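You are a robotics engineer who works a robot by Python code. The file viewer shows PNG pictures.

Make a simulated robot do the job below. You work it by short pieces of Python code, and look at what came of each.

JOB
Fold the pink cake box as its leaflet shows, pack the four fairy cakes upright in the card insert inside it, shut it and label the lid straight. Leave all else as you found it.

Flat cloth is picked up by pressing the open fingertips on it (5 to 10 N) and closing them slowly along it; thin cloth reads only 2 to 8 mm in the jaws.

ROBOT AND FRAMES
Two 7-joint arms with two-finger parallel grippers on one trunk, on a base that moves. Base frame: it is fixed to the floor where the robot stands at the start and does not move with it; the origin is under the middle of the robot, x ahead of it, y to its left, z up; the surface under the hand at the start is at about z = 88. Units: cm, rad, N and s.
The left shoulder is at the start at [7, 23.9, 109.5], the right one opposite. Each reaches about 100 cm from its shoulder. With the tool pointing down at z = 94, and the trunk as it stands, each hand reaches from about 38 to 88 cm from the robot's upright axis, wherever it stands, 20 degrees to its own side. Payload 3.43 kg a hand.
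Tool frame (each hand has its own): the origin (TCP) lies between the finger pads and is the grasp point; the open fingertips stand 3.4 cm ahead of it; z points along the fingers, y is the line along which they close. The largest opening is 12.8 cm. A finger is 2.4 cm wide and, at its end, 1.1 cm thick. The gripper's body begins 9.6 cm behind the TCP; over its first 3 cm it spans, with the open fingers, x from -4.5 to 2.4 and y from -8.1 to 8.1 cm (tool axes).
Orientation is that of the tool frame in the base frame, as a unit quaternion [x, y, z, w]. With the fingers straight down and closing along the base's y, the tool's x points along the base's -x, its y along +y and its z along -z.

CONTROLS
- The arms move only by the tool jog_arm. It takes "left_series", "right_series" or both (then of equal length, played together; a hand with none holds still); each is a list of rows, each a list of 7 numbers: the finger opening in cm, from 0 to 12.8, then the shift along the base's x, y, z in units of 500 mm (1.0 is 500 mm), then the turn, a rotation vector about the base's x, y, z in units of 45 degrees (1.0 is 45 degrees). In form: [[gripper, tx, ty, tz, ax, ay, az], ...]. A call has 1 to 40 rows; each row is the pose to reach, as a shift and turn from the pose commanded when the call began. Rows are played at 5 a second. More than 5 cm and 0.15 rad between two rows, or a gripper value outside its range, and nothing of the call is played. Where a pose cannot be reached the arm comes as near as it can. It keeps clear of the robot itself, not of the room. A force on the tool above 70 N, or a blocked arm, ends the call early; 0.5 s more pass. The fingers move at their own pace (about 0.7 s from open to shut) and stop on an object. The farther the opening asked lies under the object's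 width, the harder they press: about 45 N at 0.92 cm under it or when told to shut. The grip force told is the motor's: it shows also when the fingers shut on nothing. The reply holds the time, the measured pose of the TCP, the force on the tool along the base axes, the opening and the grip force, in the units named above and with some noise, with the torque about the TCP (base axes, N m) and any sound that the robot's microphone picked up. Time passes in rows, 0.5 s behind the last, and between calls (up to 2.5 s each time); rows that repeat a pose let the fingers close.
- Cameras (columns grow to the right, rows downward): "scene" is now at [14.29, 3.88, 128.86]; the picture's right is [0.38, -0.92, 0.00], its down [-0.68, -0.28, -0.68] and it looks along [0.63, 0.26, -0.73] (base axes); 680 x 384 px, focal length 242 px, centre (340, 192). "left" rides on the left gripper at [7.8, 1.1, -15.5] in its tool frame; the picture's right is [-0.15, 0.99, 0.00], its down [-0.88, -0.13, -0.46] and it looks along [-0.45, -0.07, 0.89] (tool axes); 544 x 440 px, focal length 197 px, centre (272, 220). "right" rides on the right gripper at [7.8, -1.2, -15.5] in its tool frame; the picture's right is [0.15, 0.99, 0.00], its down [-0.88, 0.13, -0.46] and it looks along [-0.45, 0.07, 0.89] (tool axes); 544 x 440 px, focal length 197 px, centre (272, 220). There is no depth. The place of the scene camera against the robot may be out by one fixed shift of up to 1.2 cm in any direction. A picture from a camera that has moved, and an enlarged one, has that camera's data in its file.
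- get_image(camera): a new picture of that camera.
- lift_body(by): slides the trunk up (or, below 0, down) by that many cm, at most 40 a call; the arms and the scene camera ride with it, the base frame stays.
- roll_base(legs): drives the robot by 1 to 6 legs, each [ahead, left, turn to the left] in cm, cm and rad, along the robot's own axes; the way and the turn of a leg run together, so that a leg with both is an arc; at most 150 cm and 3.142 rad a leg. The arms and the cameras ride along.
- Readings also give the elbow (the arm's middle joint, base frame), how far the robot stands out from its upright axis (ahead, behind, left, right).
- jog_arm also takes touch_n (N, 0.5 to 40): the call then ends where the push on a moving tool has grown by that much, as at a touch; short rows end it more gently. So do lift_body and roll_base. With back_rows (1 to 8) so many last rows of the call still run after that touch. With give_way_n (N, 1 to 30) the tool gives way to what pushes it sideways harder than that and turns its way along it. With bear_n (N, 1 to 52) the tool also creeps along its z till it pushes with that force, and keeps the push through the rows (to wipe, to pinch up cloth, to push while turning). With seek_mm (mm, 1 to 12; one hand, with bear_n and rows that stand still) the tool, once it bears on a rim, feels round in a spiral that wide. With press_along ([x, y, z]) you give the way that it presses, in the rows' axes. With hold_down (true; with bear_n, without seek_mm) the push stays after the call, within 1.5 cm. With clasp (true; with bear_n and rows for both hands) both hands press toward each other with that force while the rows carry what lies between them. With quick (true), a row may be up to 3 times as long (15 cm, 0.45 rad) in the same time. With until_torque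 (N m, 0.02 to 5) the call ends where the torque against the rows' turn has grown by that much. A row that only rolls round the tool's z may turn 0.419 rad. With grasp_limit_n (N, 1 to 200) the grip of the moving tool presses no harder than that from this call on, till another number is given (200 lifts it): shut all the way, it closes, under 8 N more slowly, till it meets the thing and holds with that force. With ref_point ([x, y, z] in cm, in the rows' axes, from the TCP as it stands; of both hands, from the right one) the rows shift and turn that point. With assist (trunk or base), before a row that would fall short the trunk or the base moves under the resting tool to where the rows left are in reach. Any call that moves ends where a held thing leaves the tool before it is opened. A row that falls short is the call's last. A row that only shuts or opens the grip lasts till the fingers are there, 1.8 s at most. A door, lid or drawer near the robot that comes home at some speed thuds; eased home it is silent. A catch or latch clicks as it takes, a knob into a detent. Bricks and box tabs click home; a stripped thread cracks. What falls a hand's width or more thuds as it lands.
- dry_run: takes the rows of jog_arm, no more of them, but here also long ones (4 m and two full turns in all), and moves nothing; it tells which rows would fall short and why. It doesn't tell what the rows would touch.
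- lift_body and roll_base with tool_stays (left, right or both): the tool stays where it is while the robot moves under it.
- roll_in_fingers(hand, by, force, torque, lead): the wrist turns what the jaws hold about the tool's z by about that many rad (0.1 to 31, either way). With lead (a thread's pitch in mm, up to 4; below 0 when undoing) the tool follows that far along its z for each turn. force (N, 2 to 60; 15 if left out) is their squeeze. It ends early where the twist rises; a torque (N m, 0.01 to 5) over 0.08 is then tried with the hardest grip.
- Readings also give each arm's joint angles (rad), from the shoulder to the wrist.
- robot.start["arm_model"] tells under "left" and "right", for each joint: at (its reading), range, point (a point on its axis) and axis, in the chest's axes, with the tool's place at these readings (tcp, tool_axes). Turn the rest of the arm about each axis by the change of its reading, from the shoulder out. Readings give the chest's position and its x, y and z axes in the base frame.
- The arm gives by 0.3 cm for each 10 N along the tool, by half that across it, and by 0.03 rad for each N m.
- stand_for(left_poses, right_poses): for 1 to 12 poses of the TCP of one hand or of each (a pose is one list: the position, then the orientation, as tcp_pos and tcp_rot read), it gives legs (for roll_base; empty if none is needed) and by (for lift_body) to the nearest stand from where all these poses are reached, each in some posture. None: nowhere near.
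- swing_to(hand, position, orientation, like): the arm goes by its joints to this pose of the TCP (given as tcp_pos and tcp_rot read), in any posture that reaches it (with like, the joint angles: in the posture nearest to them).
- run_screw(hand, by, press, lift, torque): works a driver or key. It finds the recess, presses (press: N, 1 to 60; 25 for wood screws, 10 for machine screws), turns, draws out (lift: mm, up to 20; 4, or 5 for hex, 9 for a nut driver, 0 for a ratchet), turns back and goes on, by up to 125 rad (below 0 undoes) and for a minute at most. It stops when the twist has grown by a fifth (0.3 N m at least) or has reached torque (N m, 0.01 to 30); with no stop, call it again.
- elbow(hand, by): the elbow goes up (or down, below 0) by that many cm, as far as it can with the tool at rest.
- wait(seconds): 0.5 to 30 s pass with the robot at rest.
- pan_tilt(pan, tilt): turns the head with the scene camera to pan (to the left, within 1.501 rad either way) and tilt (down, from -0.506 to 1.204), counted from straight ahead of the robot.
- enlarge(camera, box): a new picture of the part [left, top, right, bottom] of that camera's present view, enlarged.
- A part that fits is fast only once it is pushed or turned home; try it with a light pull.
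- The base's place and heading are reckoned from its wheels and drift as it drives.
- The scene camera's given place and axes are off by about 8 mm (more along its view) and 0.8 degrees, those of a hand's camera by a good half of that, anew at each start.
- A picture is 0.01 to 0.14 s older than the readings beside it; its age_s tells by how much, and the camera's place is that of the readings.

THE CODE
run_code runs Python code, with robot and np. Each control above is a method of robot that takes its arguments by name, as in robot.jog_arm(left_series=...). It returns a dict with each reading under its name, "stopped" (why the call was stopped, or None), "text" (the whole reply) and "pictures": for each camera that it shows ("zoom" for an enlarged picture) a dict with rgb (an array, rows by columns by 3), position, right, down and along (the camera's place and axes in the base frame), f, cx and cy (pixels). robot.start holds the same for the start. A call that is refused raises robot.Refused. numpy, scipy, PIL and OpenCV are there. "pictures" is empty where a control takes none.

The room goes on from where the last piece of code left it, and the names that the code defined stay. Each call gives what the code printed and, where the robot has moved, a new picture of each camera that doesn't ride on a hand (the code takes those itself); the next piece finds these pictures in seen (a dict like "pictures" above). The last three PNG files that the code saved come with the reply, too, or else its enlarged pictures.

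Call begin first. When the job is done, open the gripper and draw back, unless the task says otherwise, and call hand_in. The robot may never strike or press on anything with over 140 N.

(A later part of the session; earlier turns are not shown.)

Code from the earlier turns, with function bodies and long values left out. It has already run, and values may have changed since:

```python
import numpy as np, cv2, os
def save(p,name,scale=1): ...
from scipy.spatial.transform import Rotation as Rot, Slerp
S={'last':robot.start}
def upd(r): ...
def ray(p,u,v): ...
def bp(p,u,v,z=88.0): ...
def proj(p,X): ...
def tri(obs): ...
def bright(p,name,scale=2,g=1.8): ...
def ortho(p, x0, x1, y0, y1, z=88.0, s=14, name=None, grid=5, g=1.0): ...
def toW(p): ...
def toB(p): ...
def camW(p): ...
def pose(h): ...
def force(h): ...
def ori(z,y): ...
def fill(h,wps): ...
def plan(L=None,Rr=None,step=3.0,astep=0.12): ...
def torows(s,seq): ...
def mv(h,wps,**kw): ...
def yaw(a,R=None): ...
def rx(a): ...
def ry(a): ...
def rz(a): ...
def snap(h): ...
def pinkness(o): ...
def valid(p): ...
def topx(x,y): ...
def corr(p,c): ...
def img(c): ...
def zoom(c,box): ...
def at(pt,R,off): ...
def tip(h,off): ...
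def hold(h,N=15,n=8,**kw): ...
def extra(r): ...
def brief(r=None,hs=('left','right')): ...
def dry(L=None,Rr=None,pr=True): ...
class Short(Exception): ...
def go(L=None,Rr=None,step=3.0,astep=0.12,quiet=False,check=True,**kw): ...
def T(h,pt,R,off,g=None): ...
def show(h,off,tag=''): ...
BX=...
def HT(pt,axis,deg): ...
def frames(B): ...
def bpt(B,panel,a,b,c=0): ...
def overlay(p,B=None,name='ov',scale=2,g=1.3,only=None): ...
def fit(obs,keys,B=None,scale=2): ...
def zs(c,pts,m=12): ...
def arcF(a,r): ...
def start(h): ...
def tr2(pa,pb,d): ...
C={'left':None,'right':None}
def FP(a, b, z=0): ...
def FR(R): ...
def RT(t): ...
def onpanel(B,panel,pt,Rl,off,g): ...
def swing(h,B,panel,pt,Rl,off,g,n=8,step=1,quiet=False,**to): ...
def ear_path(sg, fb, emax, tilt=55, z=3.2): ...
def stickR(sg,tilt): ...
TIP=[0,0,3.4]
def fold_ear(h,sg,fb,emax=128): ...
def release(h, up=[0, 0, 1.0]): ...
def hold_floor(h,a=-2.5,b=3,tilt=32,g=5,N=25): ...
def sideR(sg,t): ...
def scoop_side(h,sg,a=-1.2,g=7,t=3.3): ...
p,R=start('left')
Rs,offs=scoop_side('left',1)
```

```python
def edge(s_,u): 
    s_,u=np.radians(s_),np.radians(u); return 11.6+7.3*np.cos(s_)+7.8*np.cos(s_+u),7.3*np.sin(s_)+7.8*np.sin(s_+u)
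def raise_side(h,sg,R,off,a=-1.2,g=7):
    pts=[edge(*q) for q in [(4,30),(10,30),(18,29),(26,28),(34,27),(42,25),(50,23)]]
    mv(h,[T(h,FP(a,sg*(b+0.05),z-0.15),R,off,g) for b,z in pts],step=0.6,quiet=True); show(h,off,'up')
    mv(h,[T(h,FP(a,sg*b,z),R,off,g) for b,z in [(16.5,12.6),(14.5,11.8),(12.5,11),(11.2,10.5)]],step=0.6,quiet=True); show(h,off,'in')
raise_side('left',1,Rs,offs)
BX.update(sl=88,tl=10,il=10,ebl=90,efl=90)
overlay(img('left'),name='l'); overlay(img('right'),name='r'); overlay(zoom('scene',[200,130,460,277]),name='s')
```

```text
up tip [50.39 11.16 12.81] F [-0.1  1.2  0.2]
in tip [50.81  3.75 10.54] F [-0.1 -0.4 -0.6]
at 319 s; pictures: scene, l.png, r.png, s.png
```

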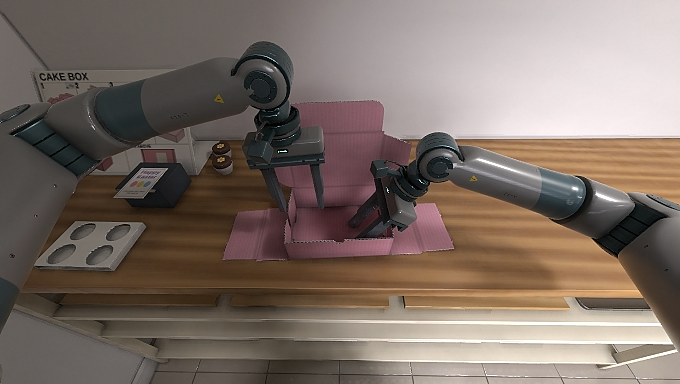

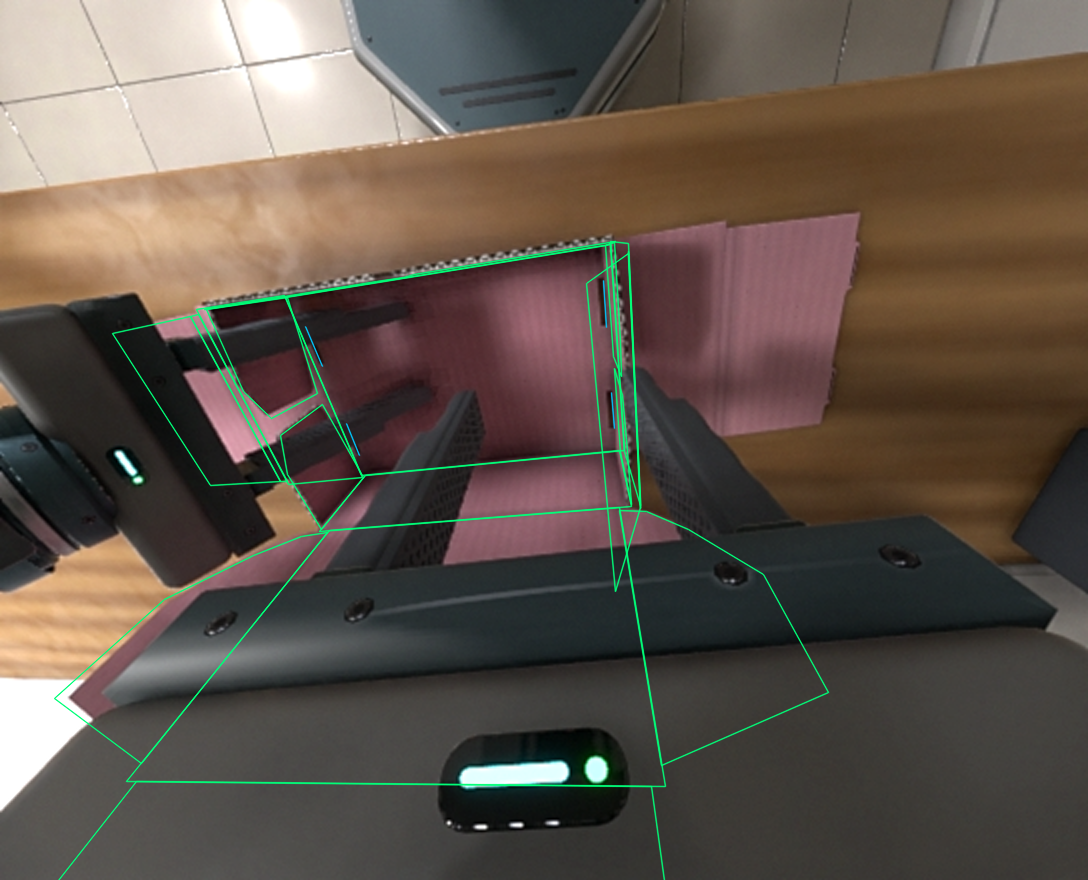

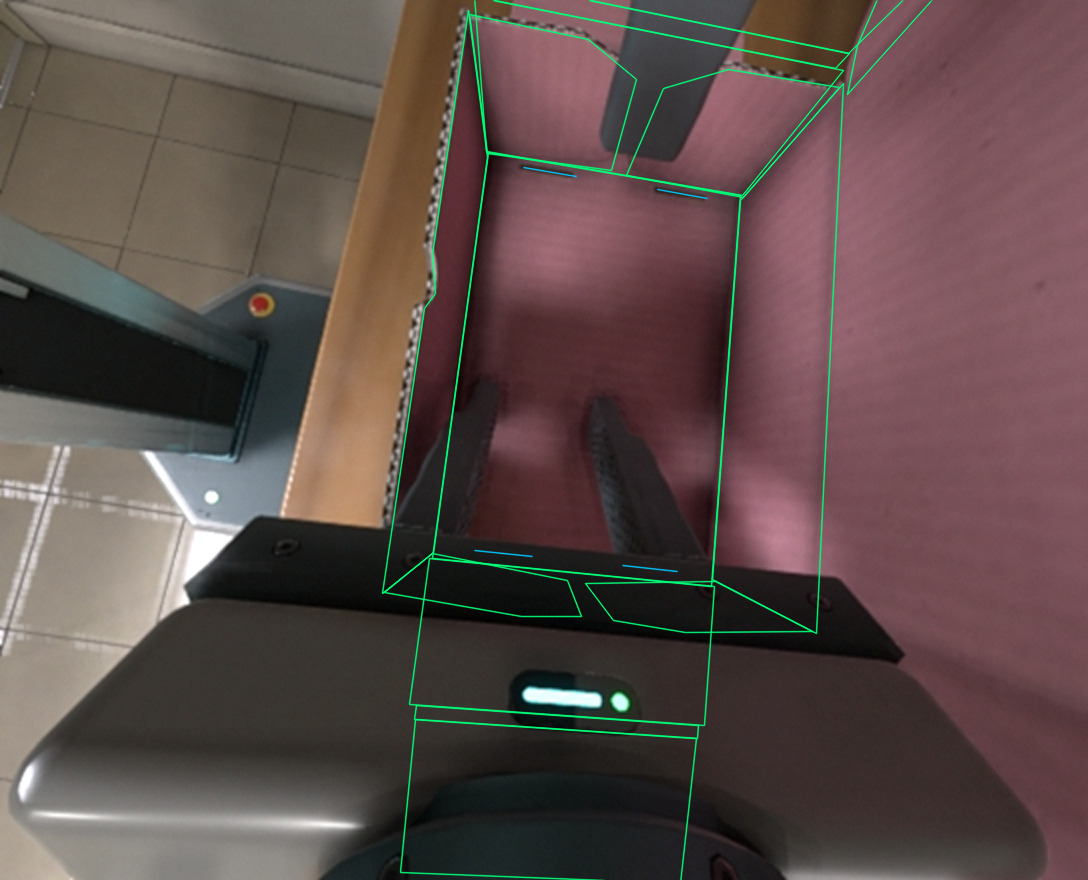

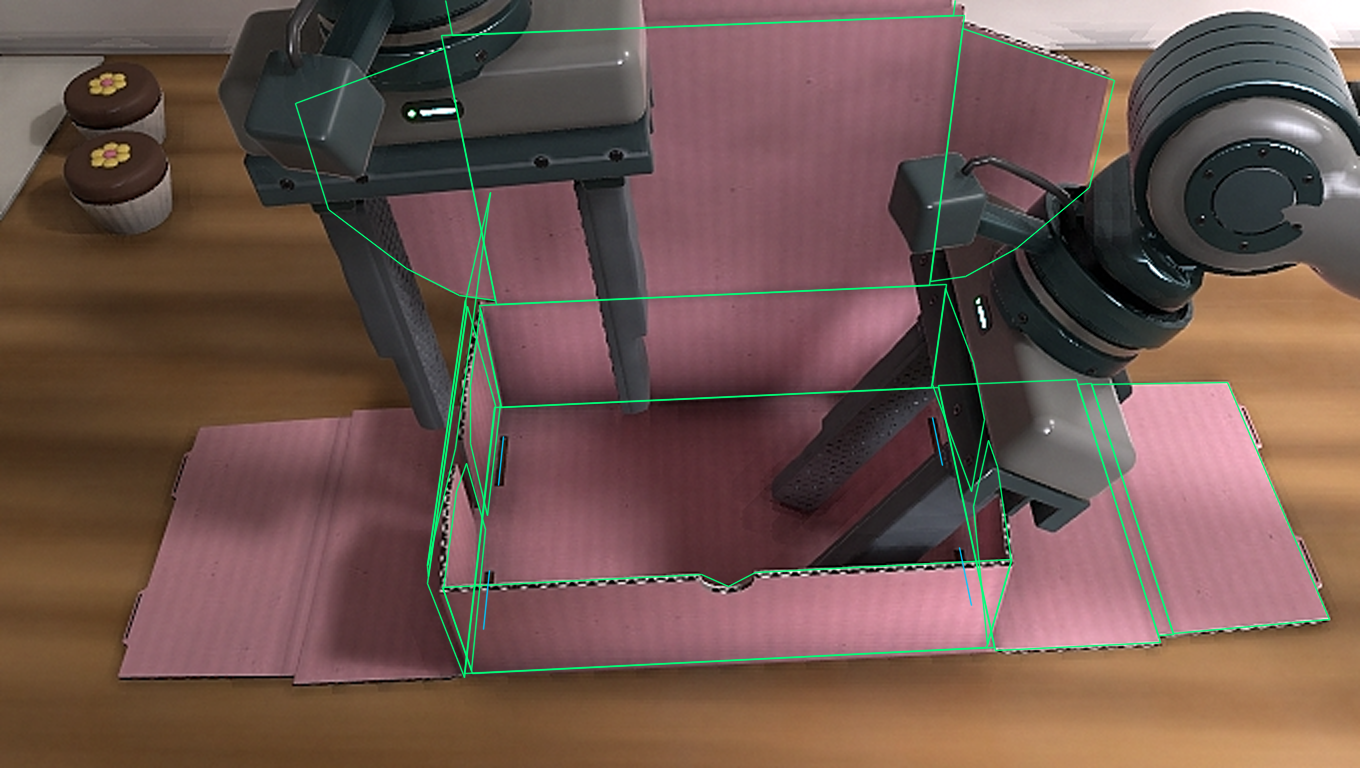

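```python
BX.update(sl=0,tl=0,il=0,ebl=86,efl=86)
go(L=[T('l',FP(-1.2,27.6,11),Rs,offs,7)],quiet=True)
Rs,offs=scoop_side('left',1)
def under_side(h,sg,off,a=-1.2,g=7):
    mv(h,[T(h,FP(a,sg*b,z),sideR(sg,t),off,g) for b,z,t in [(25.0,4.0,18),(24.6,4.4,35),(24.3,4.6,50),(23.8,4.4,60)]],step=0.5,astep=0.07,quiet=True); show(h,off,'tilt')
    mv(h,[T(h,FP(a,sg*21.3,3.2),sideR(sg,63),off,g)],step=0.5,quiet=True); show(h,off,'under')
under_side('left',1,offs)
overlay(img('left'),name='l'); overlay(zoom('scene',[160,130,420,277]),name='s')
```

```text
touch tip [49.9  20.1   0.07] F [-1.  -0.3  0.5]
scoop tip [50.01 18.33  3.51] F [-0.8  9.5  1.8]
tilt tip [50.04 17.4   4.93] F [-5.3 18.6 14.1]
under tip [50.16 13.77  3.26] F [-1.   0.5 -1. ]
at 334 s; pictures: scene, l.png, s.png
```

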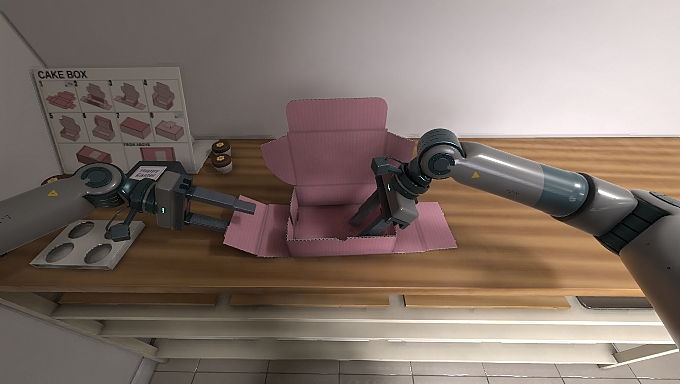

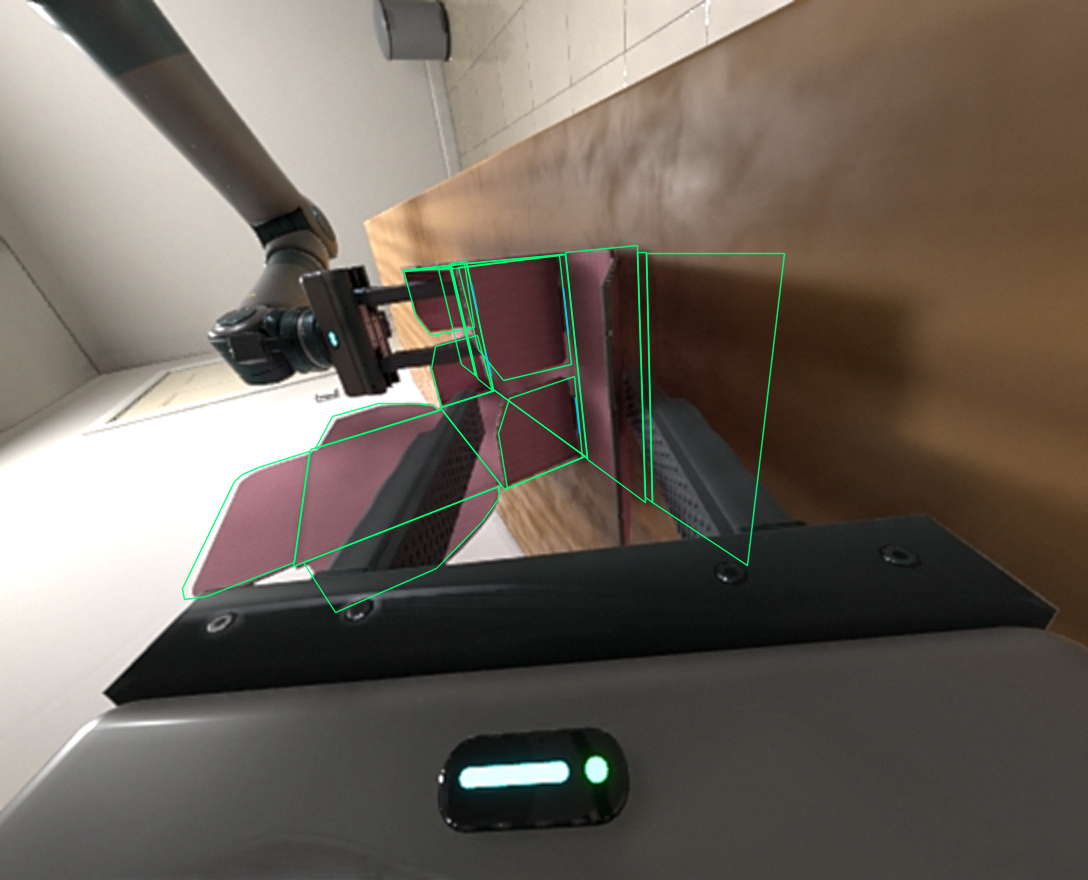

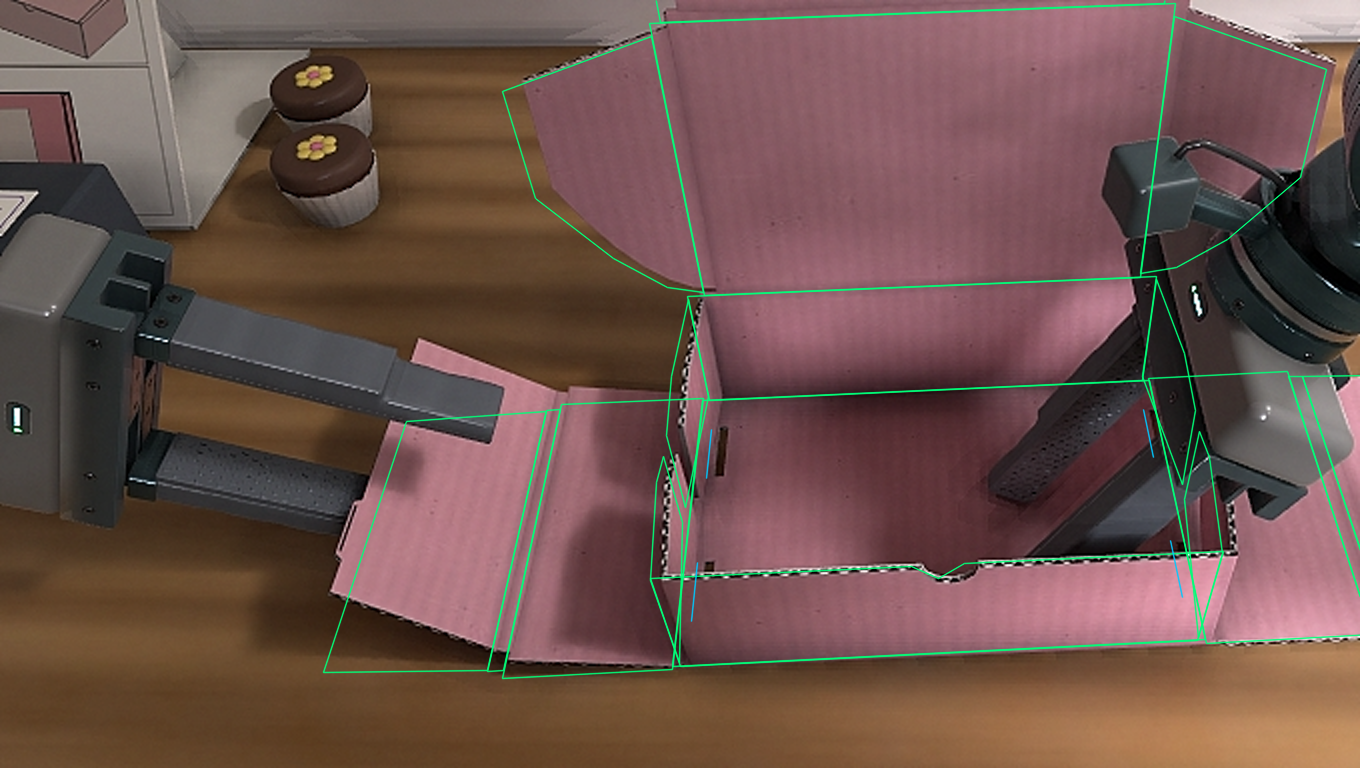

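```python
Ps=zoom('scene',[160,130,420,277])
fit([(Ps,('floor',4,10.95,0),(722,451)),(Ps,('floor',-2.45,10.95,0),(710,562)),(Ps,('front',-14.9,1.05,0),(921,565)),(Ps,('front',-14.9,-1.05,0),(977,563)),(Ps,('front',-14.9,11.25,0),(666,574)),(Ps,('front',-14.9,-11.25,0),(1234,551)),(Ps,('sl',7.8,18.9,0),(569,387)),(Ps,('il',7.12,26.7,0),(418,339)),(Ps,('il',-7.12,26.7,0),(331,593))],['x','y','yaw','front','sl','il'])
def sweep_side(h,sg,off,a=-1.2,g=7):
    W=[]
    for ph in np.arange(24,91,6):
        r=10.3;W.append(T(h,FP(a,sg*(11.75+r*np.cos(np.radians(ph))),r*np.sin(np.radians(ph))),sideR(sg,max(3,80-ph)),off,g))
    W.append(T(h,FP(a,sg*11.0,10.3),sideR(sg,3),off,g))
    mv(h,W,step=0.8,quiet=True); show(h,off,'up')
sweep_side('left',1,offs)
BX.update(sl=88,tl=10,il=10,ebl=90,efl=90)
overlay(img('left'),name='l'); overlay(img('right'),name='r'); overlay(zoom('scene',[200,130,460,277]),name='s')
```

```text
{'x': 52.58, 'y': -7.95, 'yaw': 2.63, 'front': 87.31, 'sl': 8.03, 'il': 31.96} res [-1.  1. -0. -1.  2. -1. -0. -1. -3.  1.  1. -0.  1.  1.  1. -0. -1. -0.]
up tip [50.79  3.   10.35] F [0.1 0.4 0.6]
at 340 s; pictures: scene, l.png, r.png, s.png
```

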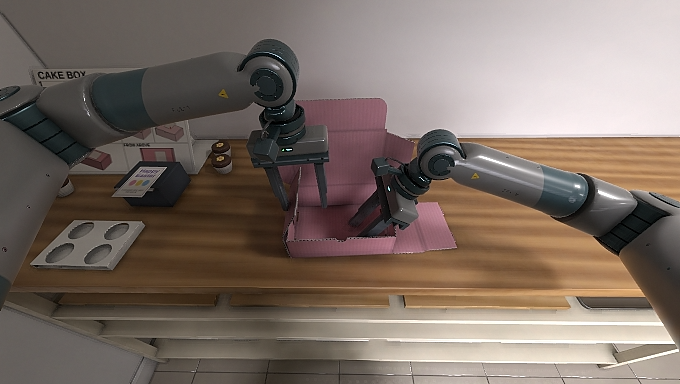

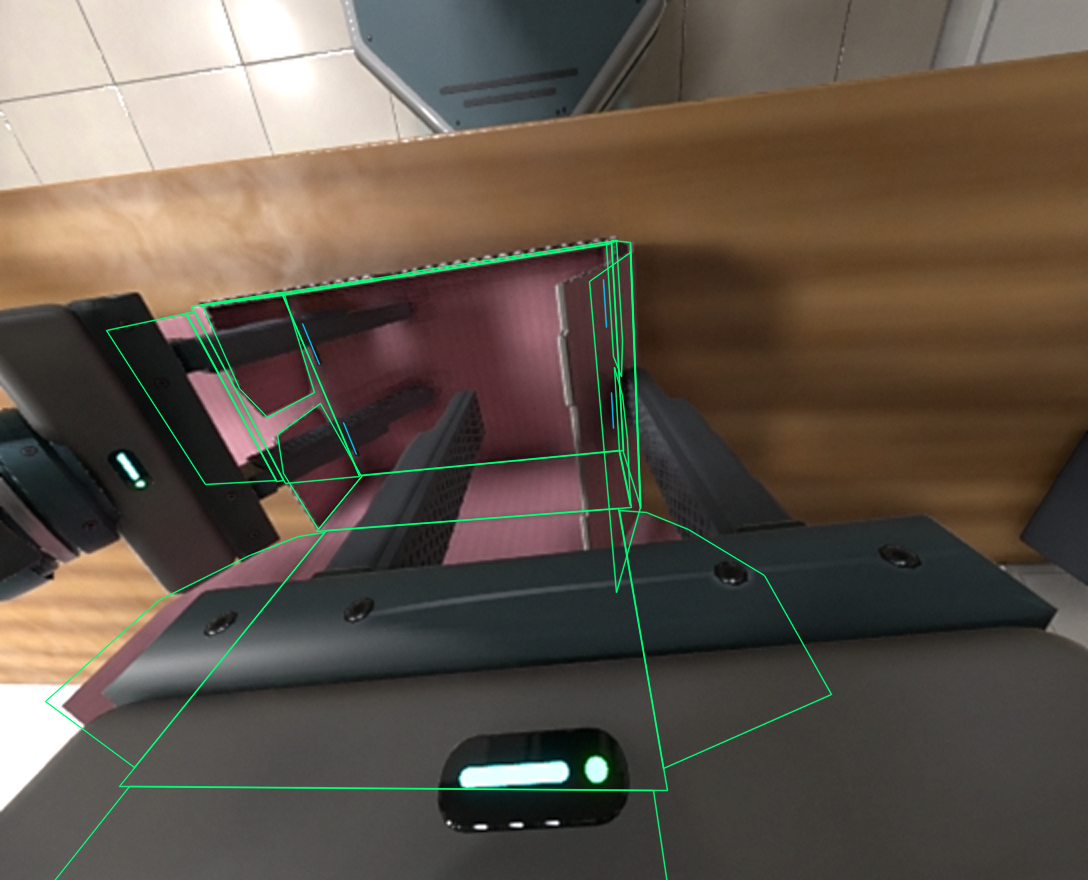

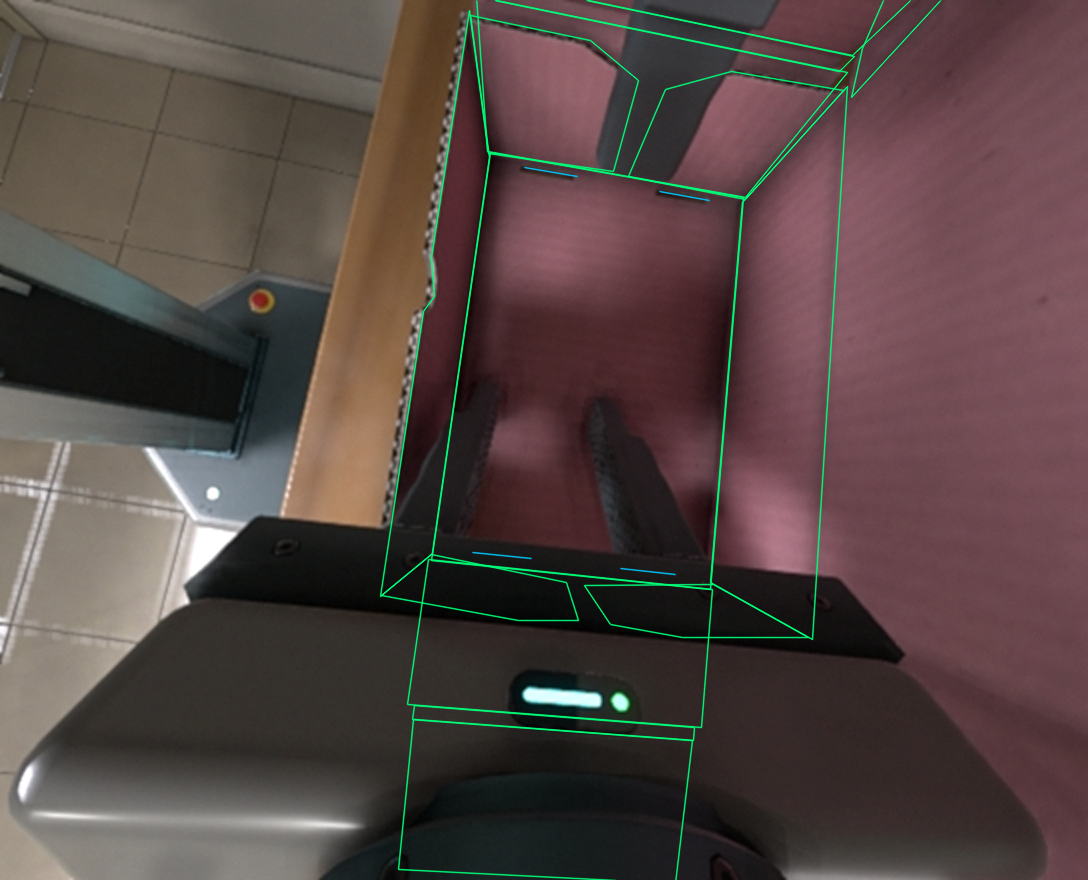

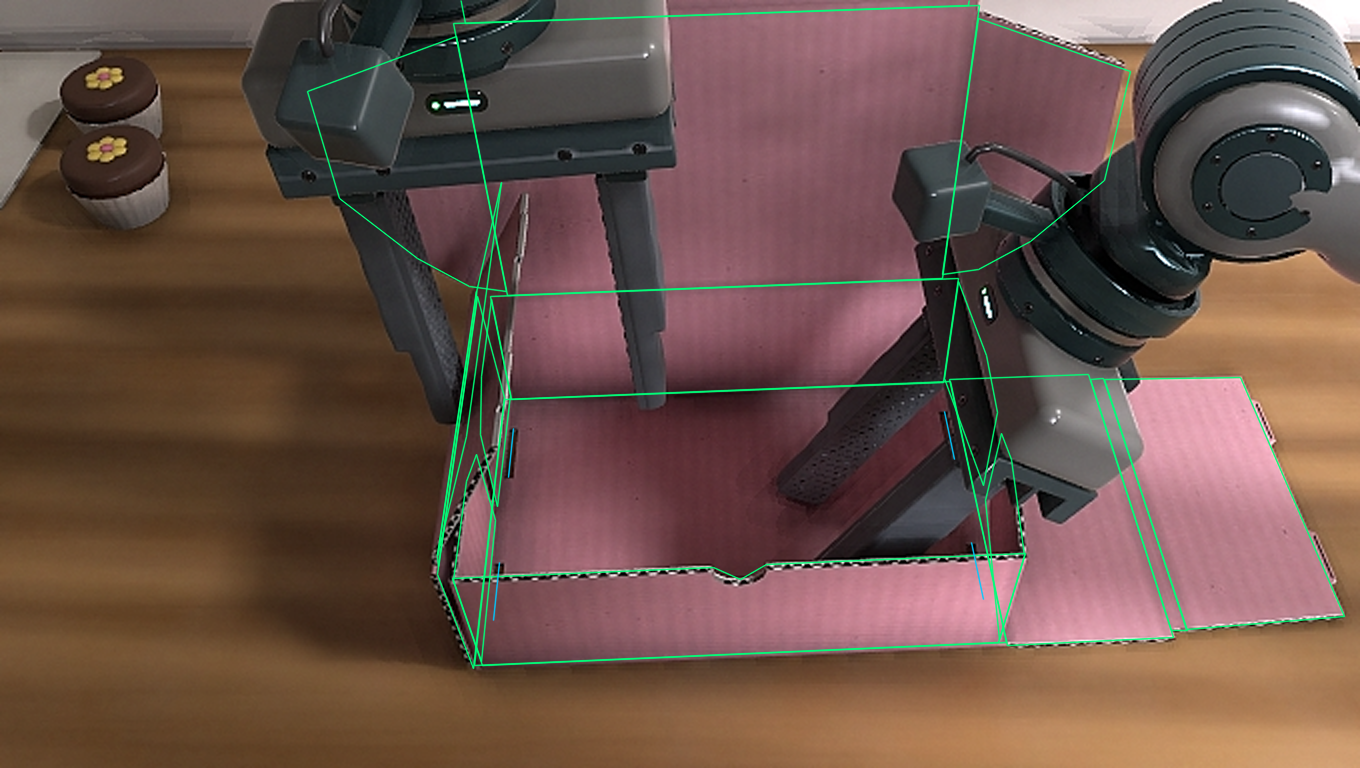

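```python
def floc(X): return rz(-BX['yaw']).apply(np.array(X)-[BX['x'],BX['y'],0])
def fingers(sg,bin_,bout,z,a=-1.0):
    # pads at |b|=bin_ and bout, tips at height z
    return (FP(a,sg*(bin_+bout)/2,z+3.4),FR(yaw(0)),bout-bin_)
def ipt(u,r):
    q=floc(bpt(dict(BX,sl=90,tl=u/2,il=u/2),'il',0,19.6+r,-0.27));return q[1],q[2]
def roll1(h,sg):
    mv(h,[fingers(sg,14.5,21.5,10.6),fingers(sg,16,23,15),fingers(sg,25,30,15),fingers(sg,25,30,10.5)],step=1.5,quiet=True)
    W=[fingers(sg,b+1.1,b+6.1,z) for b,z in [(20,11),(17,11.6),(12.5,12.1)]]
    for u in (20,35,50,65,80,90):
        b,z=ipt(u,5.0);W.append(fingers(sg,b+1.1,max(b+6.1,14.5),z))
    mv(h,W,step=0.7,quiet=True); brief(hs=[h])
def roll2(h,sg):
    W=[]
    for u,r,bo in [(100,4.2,14.5),(112,4.6,14),(124,5.0,12.6),(135,5.2,12.05)]:
        b,z=ipt(u,r);W.append(fingers(sg,b,bo,z))
    mv(h,W,step=0.4,quiet=True); brief(hs=[h])
roll1('left',1)
BX.update(sl=90,tl=45,il=45)
overlay(img('left'),name='l'); overlay(img('right'),name='r'); overlay(zoom('scene',[240,160,420,262]),name='s')
```

```text
left p [51.1   2.9  11.84] y [-0.05  1.   -0.01] z [-0.   -0.01 -1.  ] F [ 2.4 -0.5  2. ] M [-0.15 -0.06  0.1 ] op 7.29 gf 0.8 j [1.5, 0.6, -1.4, 2.1, -1.5, 1.7, -1.6]
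at 352 s; pictures: scene, l.png, r.png, s.png
```

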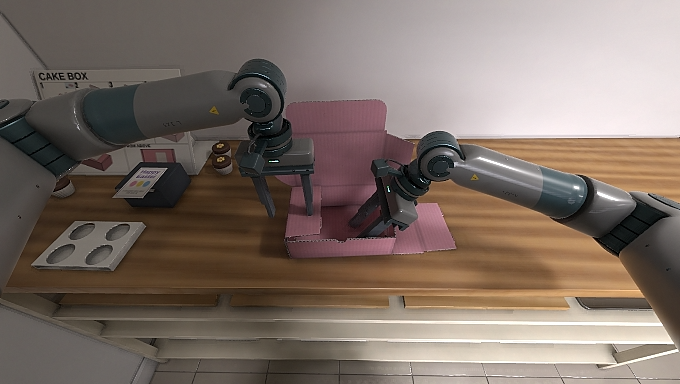

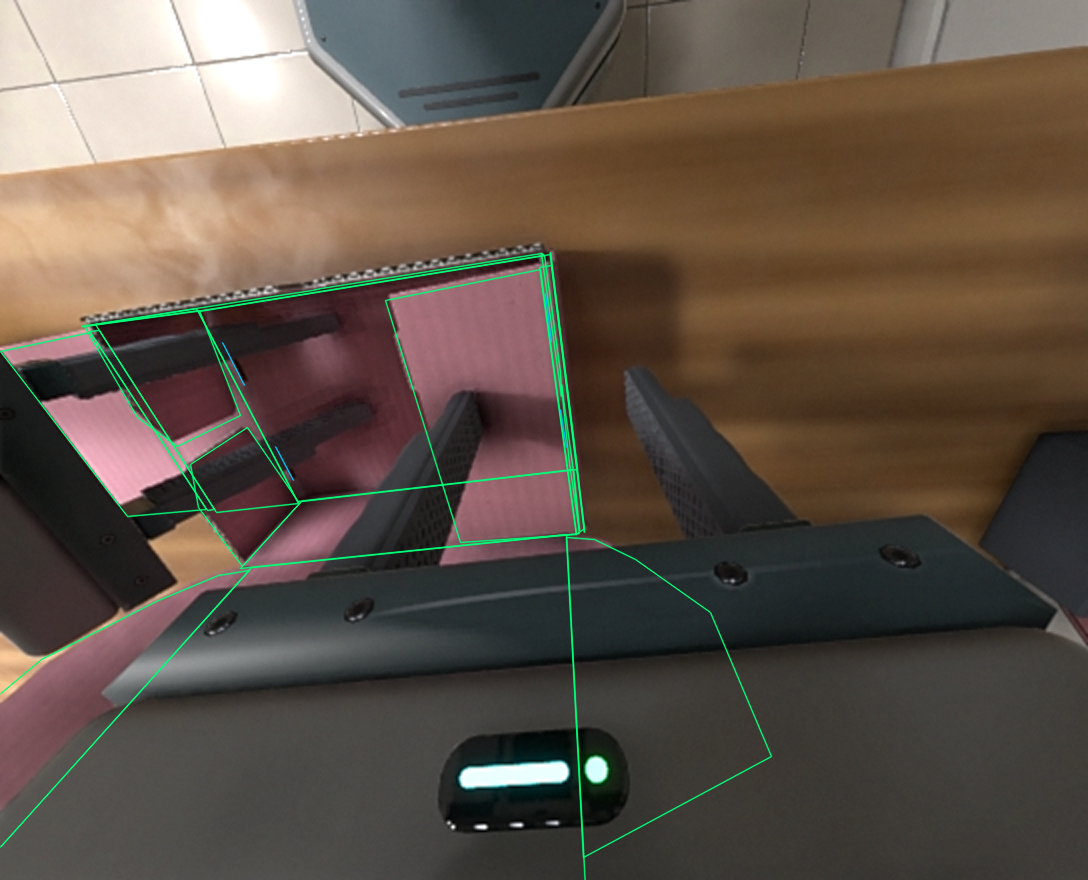

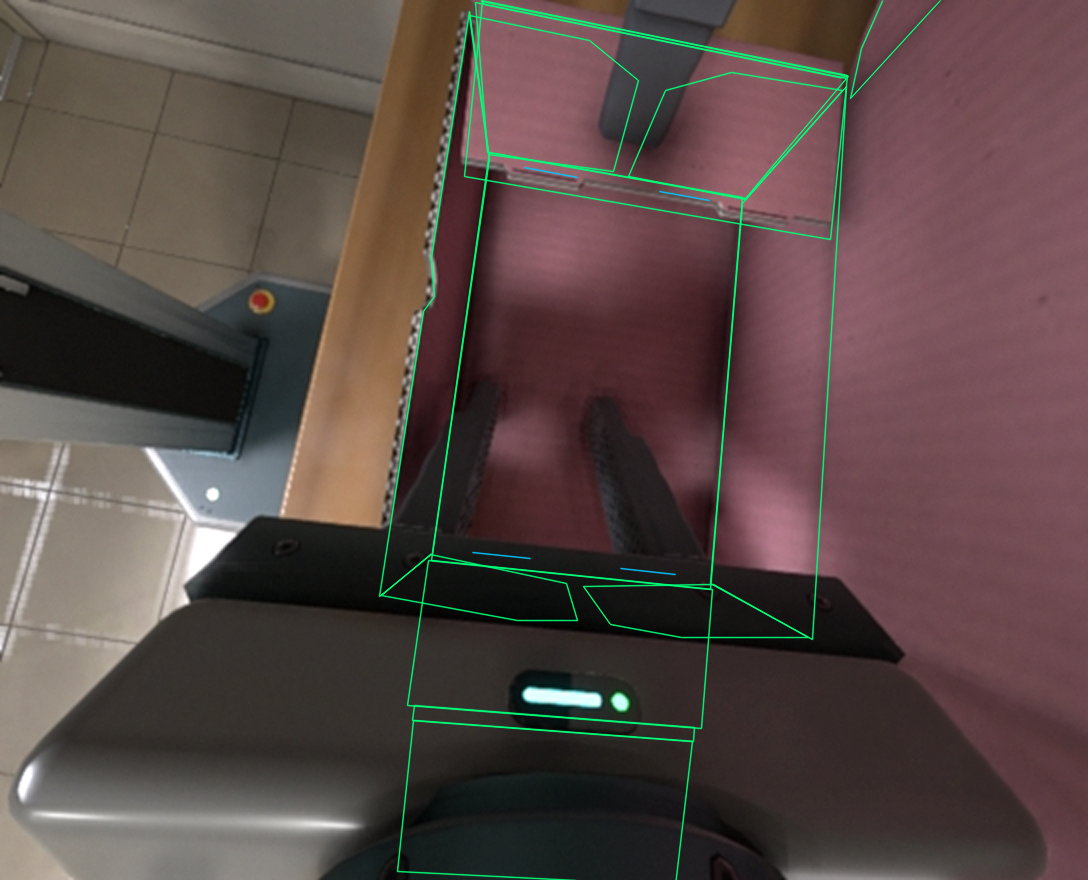

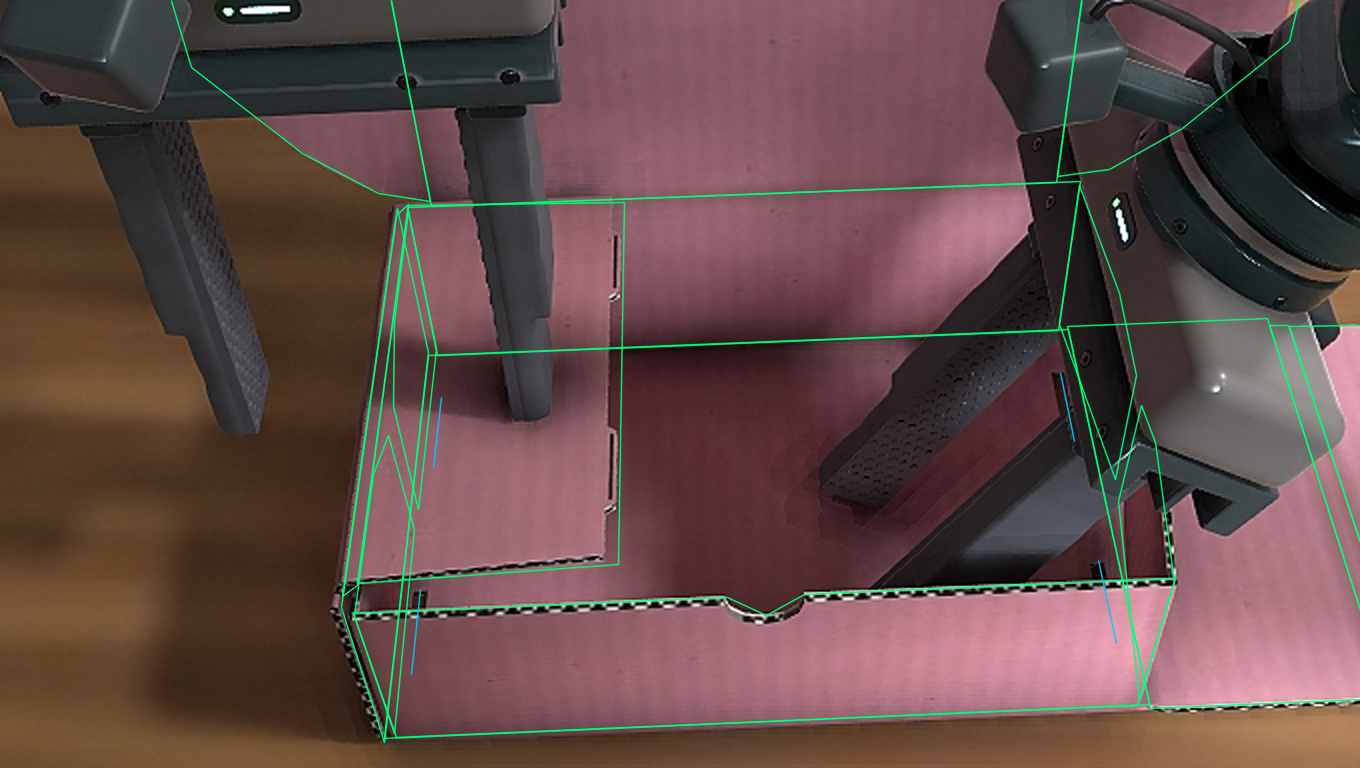

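```python
roll2('left',1)
BX.update(sl=90,tl=67,il=68)
overlay(img('right'),name='r'); overlay(zoom('scene',[240,160,420,262]),name='s')
```

```text
left p [51.03  1.61  7.75] y [-0.05  1.   -0.01] z [ 0.   -0.01 -1.  ] F [0.6 0.6 2.6] M [-0.04  0.01  0.  ] op 4.98 gf 0.4 j [1.5, 0.6, -1.5, 2.1, -1.6, 1.6, -1.6]
at 355 s; pictures: scene, r.png, s.png
```

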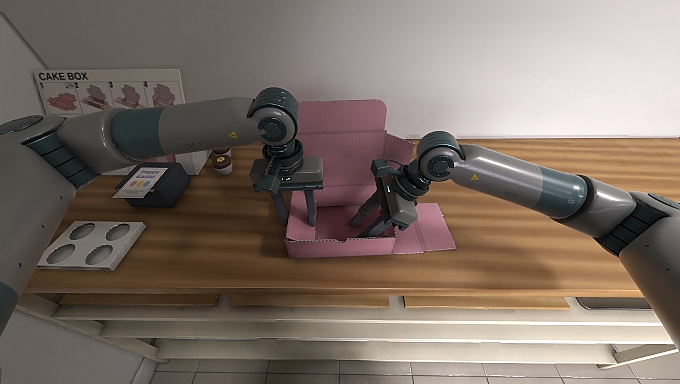

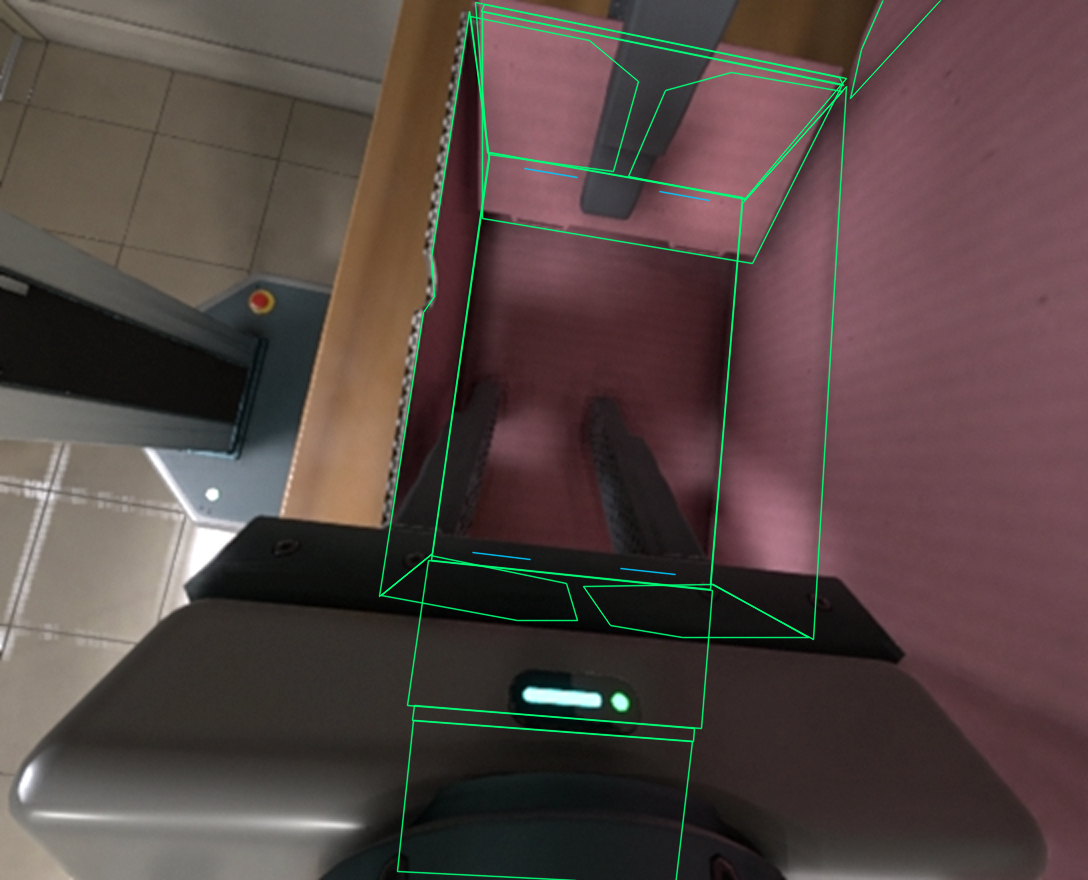

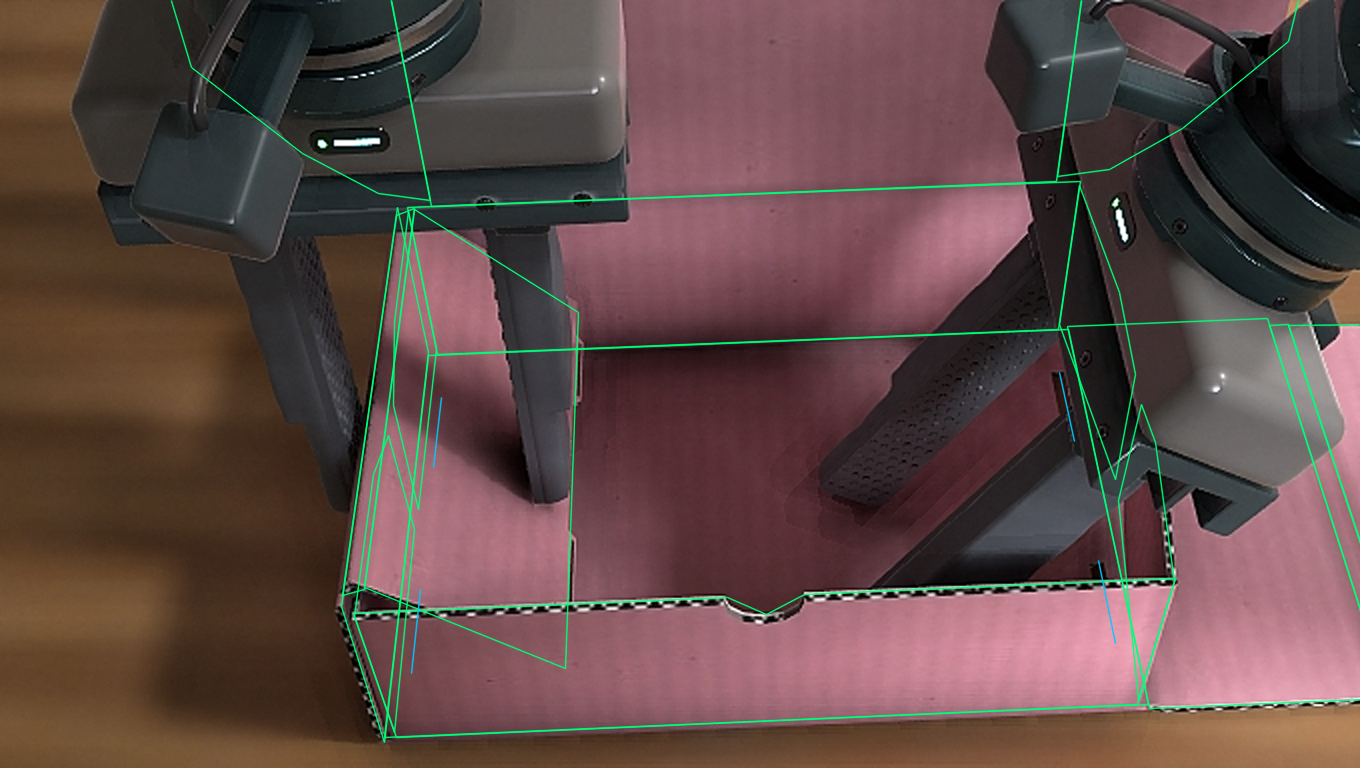

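```python
def roll3(h,sg):
    W=[fingers(sg,b,bo,z) for b,bo,z in [(7.6,12.0,3.4),(8.3,11.95,2.6),(9.0,11.9,2.0),(9.6,11.9,1.6),(10.1,11.87,1.4)]]
    mv(h,W,step=0.25,grasp_limit_n=25)
    mv(h,[fingers(sg,10.4,11.85,1.3)]*2+[fingers(sg,10.7,11.8,1.3)]*3,step=0.25)
roll3('left',1)
BX.update(sl=90,tl=90,il=90)
overlay(img('right'),name='r'); overlay(zoom('scene',[240,160,420,262]),name='s')
```

```text
left p [51.04  2.98  4.72] y [-0.04  1.   -0.01] z [-0.   -0.01 -1.  ] F [ 0.5 -0.2  1. ] M [-0.05  0.03  0.  ] op 2.09 gf 0.1 j [1.4, 0.6, -1.5, 2.1, -1.7, 1.6, -1.6]
STOPPED: stopped in row 15 (left hand): the held thing left the tool; the commanded pose is now the measured one
Traceback (most recent call last):
  File "code47", line 6, in <module>
    roll3('left',1)
    ~~~~~^^^^^^^^^^
  File "code47", line 4, in roll3
    mv(h,W,step=0.25,grasp_limit_n=25)
    ~~^^^^^^^^^^^^^^^^^^^^^^^^^^^^^^^^
  File "code8", line 80, in mv
    return go(L=wps,**kw) if h=='left' else go(Rr=wps,**kw)
           ~~^^^^^^^^^^^^
  File "code15", line 38, in go
    brief(r,list(out)); raise Short()
                        ^^^^^^^^^^^^^
Short
at 359 s; pictures: scene
```

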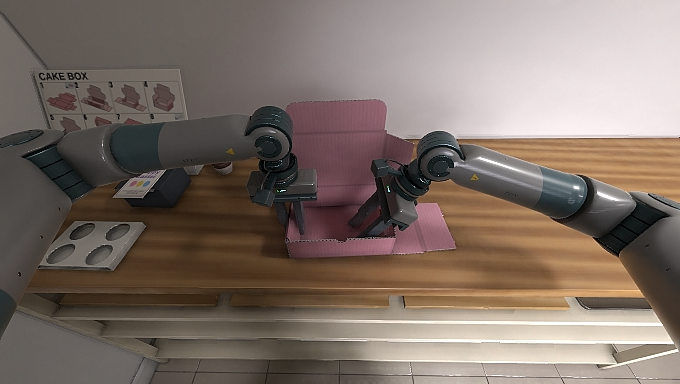

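```python
print(S['last']['text'])
BX.update(sl=90,tl=90,il=90)
Pr=zoom('right',[200,0,460,140]); save(Pr,'r0',2); overlay(Pr,name='r'); bright(zoom('scene',[270,190,350,260]),'s',2,1.3)
```

```text
time: 358.7
left_tcp_pos: [52.8, -3.03, 92.72]
left_tcp_rot: [-0.139, 0.99, -0.003, 0.0]
left_wrist_force: [0.5, -0.1, 1.0]
left_moment: [-0.06, 0.02, 0.0]
left_opening: 2.09
left_grasp_force: 0.1
left_joint angles: [1.429, 0.59, -1.491, 2.065, -1.674, 1.621, -1.627]
left_elbow: [38.39, 27.6, 115.01]
right_tcp_pos: [55.73, -18.64, 91.66]
right_tcp_rot: [0.577, 0.769, 0.167, -0.221]
right_wrist_force: [0.0, -4.0, 24.5]
right_still pressing with: 25
right_moment: [-0.02, 0.23, 0.04]
right_opening: 4.95
right_grasp_force: 0.0
right_joint angles: [1.124, 0.661, -1.223, 2.08, -1.691, 1.251, -0.305]
right_elbow: [55.55, -63.55, 105.68]
left joints allow a turn about the tool's z of: [1.396, -4.712]
trunk travel left (down, up): [-68.0, 26.0]
robot x, y, heading: [5.3, -26.32, 0.23]
stands out: [57.3, 29.9, 51.9, 55.7]
chest position: [6.08, -26.22, 119.89]
chest axes: [[0.9732, 0.2299, -0.0021], [-0.2299, 0.9732, 0.0006], [0.0022, -0.0001, 1.0]]
head pan, tilt: [0.0, 0.799]
stopped in row 15 (left hand): the held thing left the tool; the commanded pose is now the measured one
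at 359 s; pictures: r0.png, r.png, s.png
```

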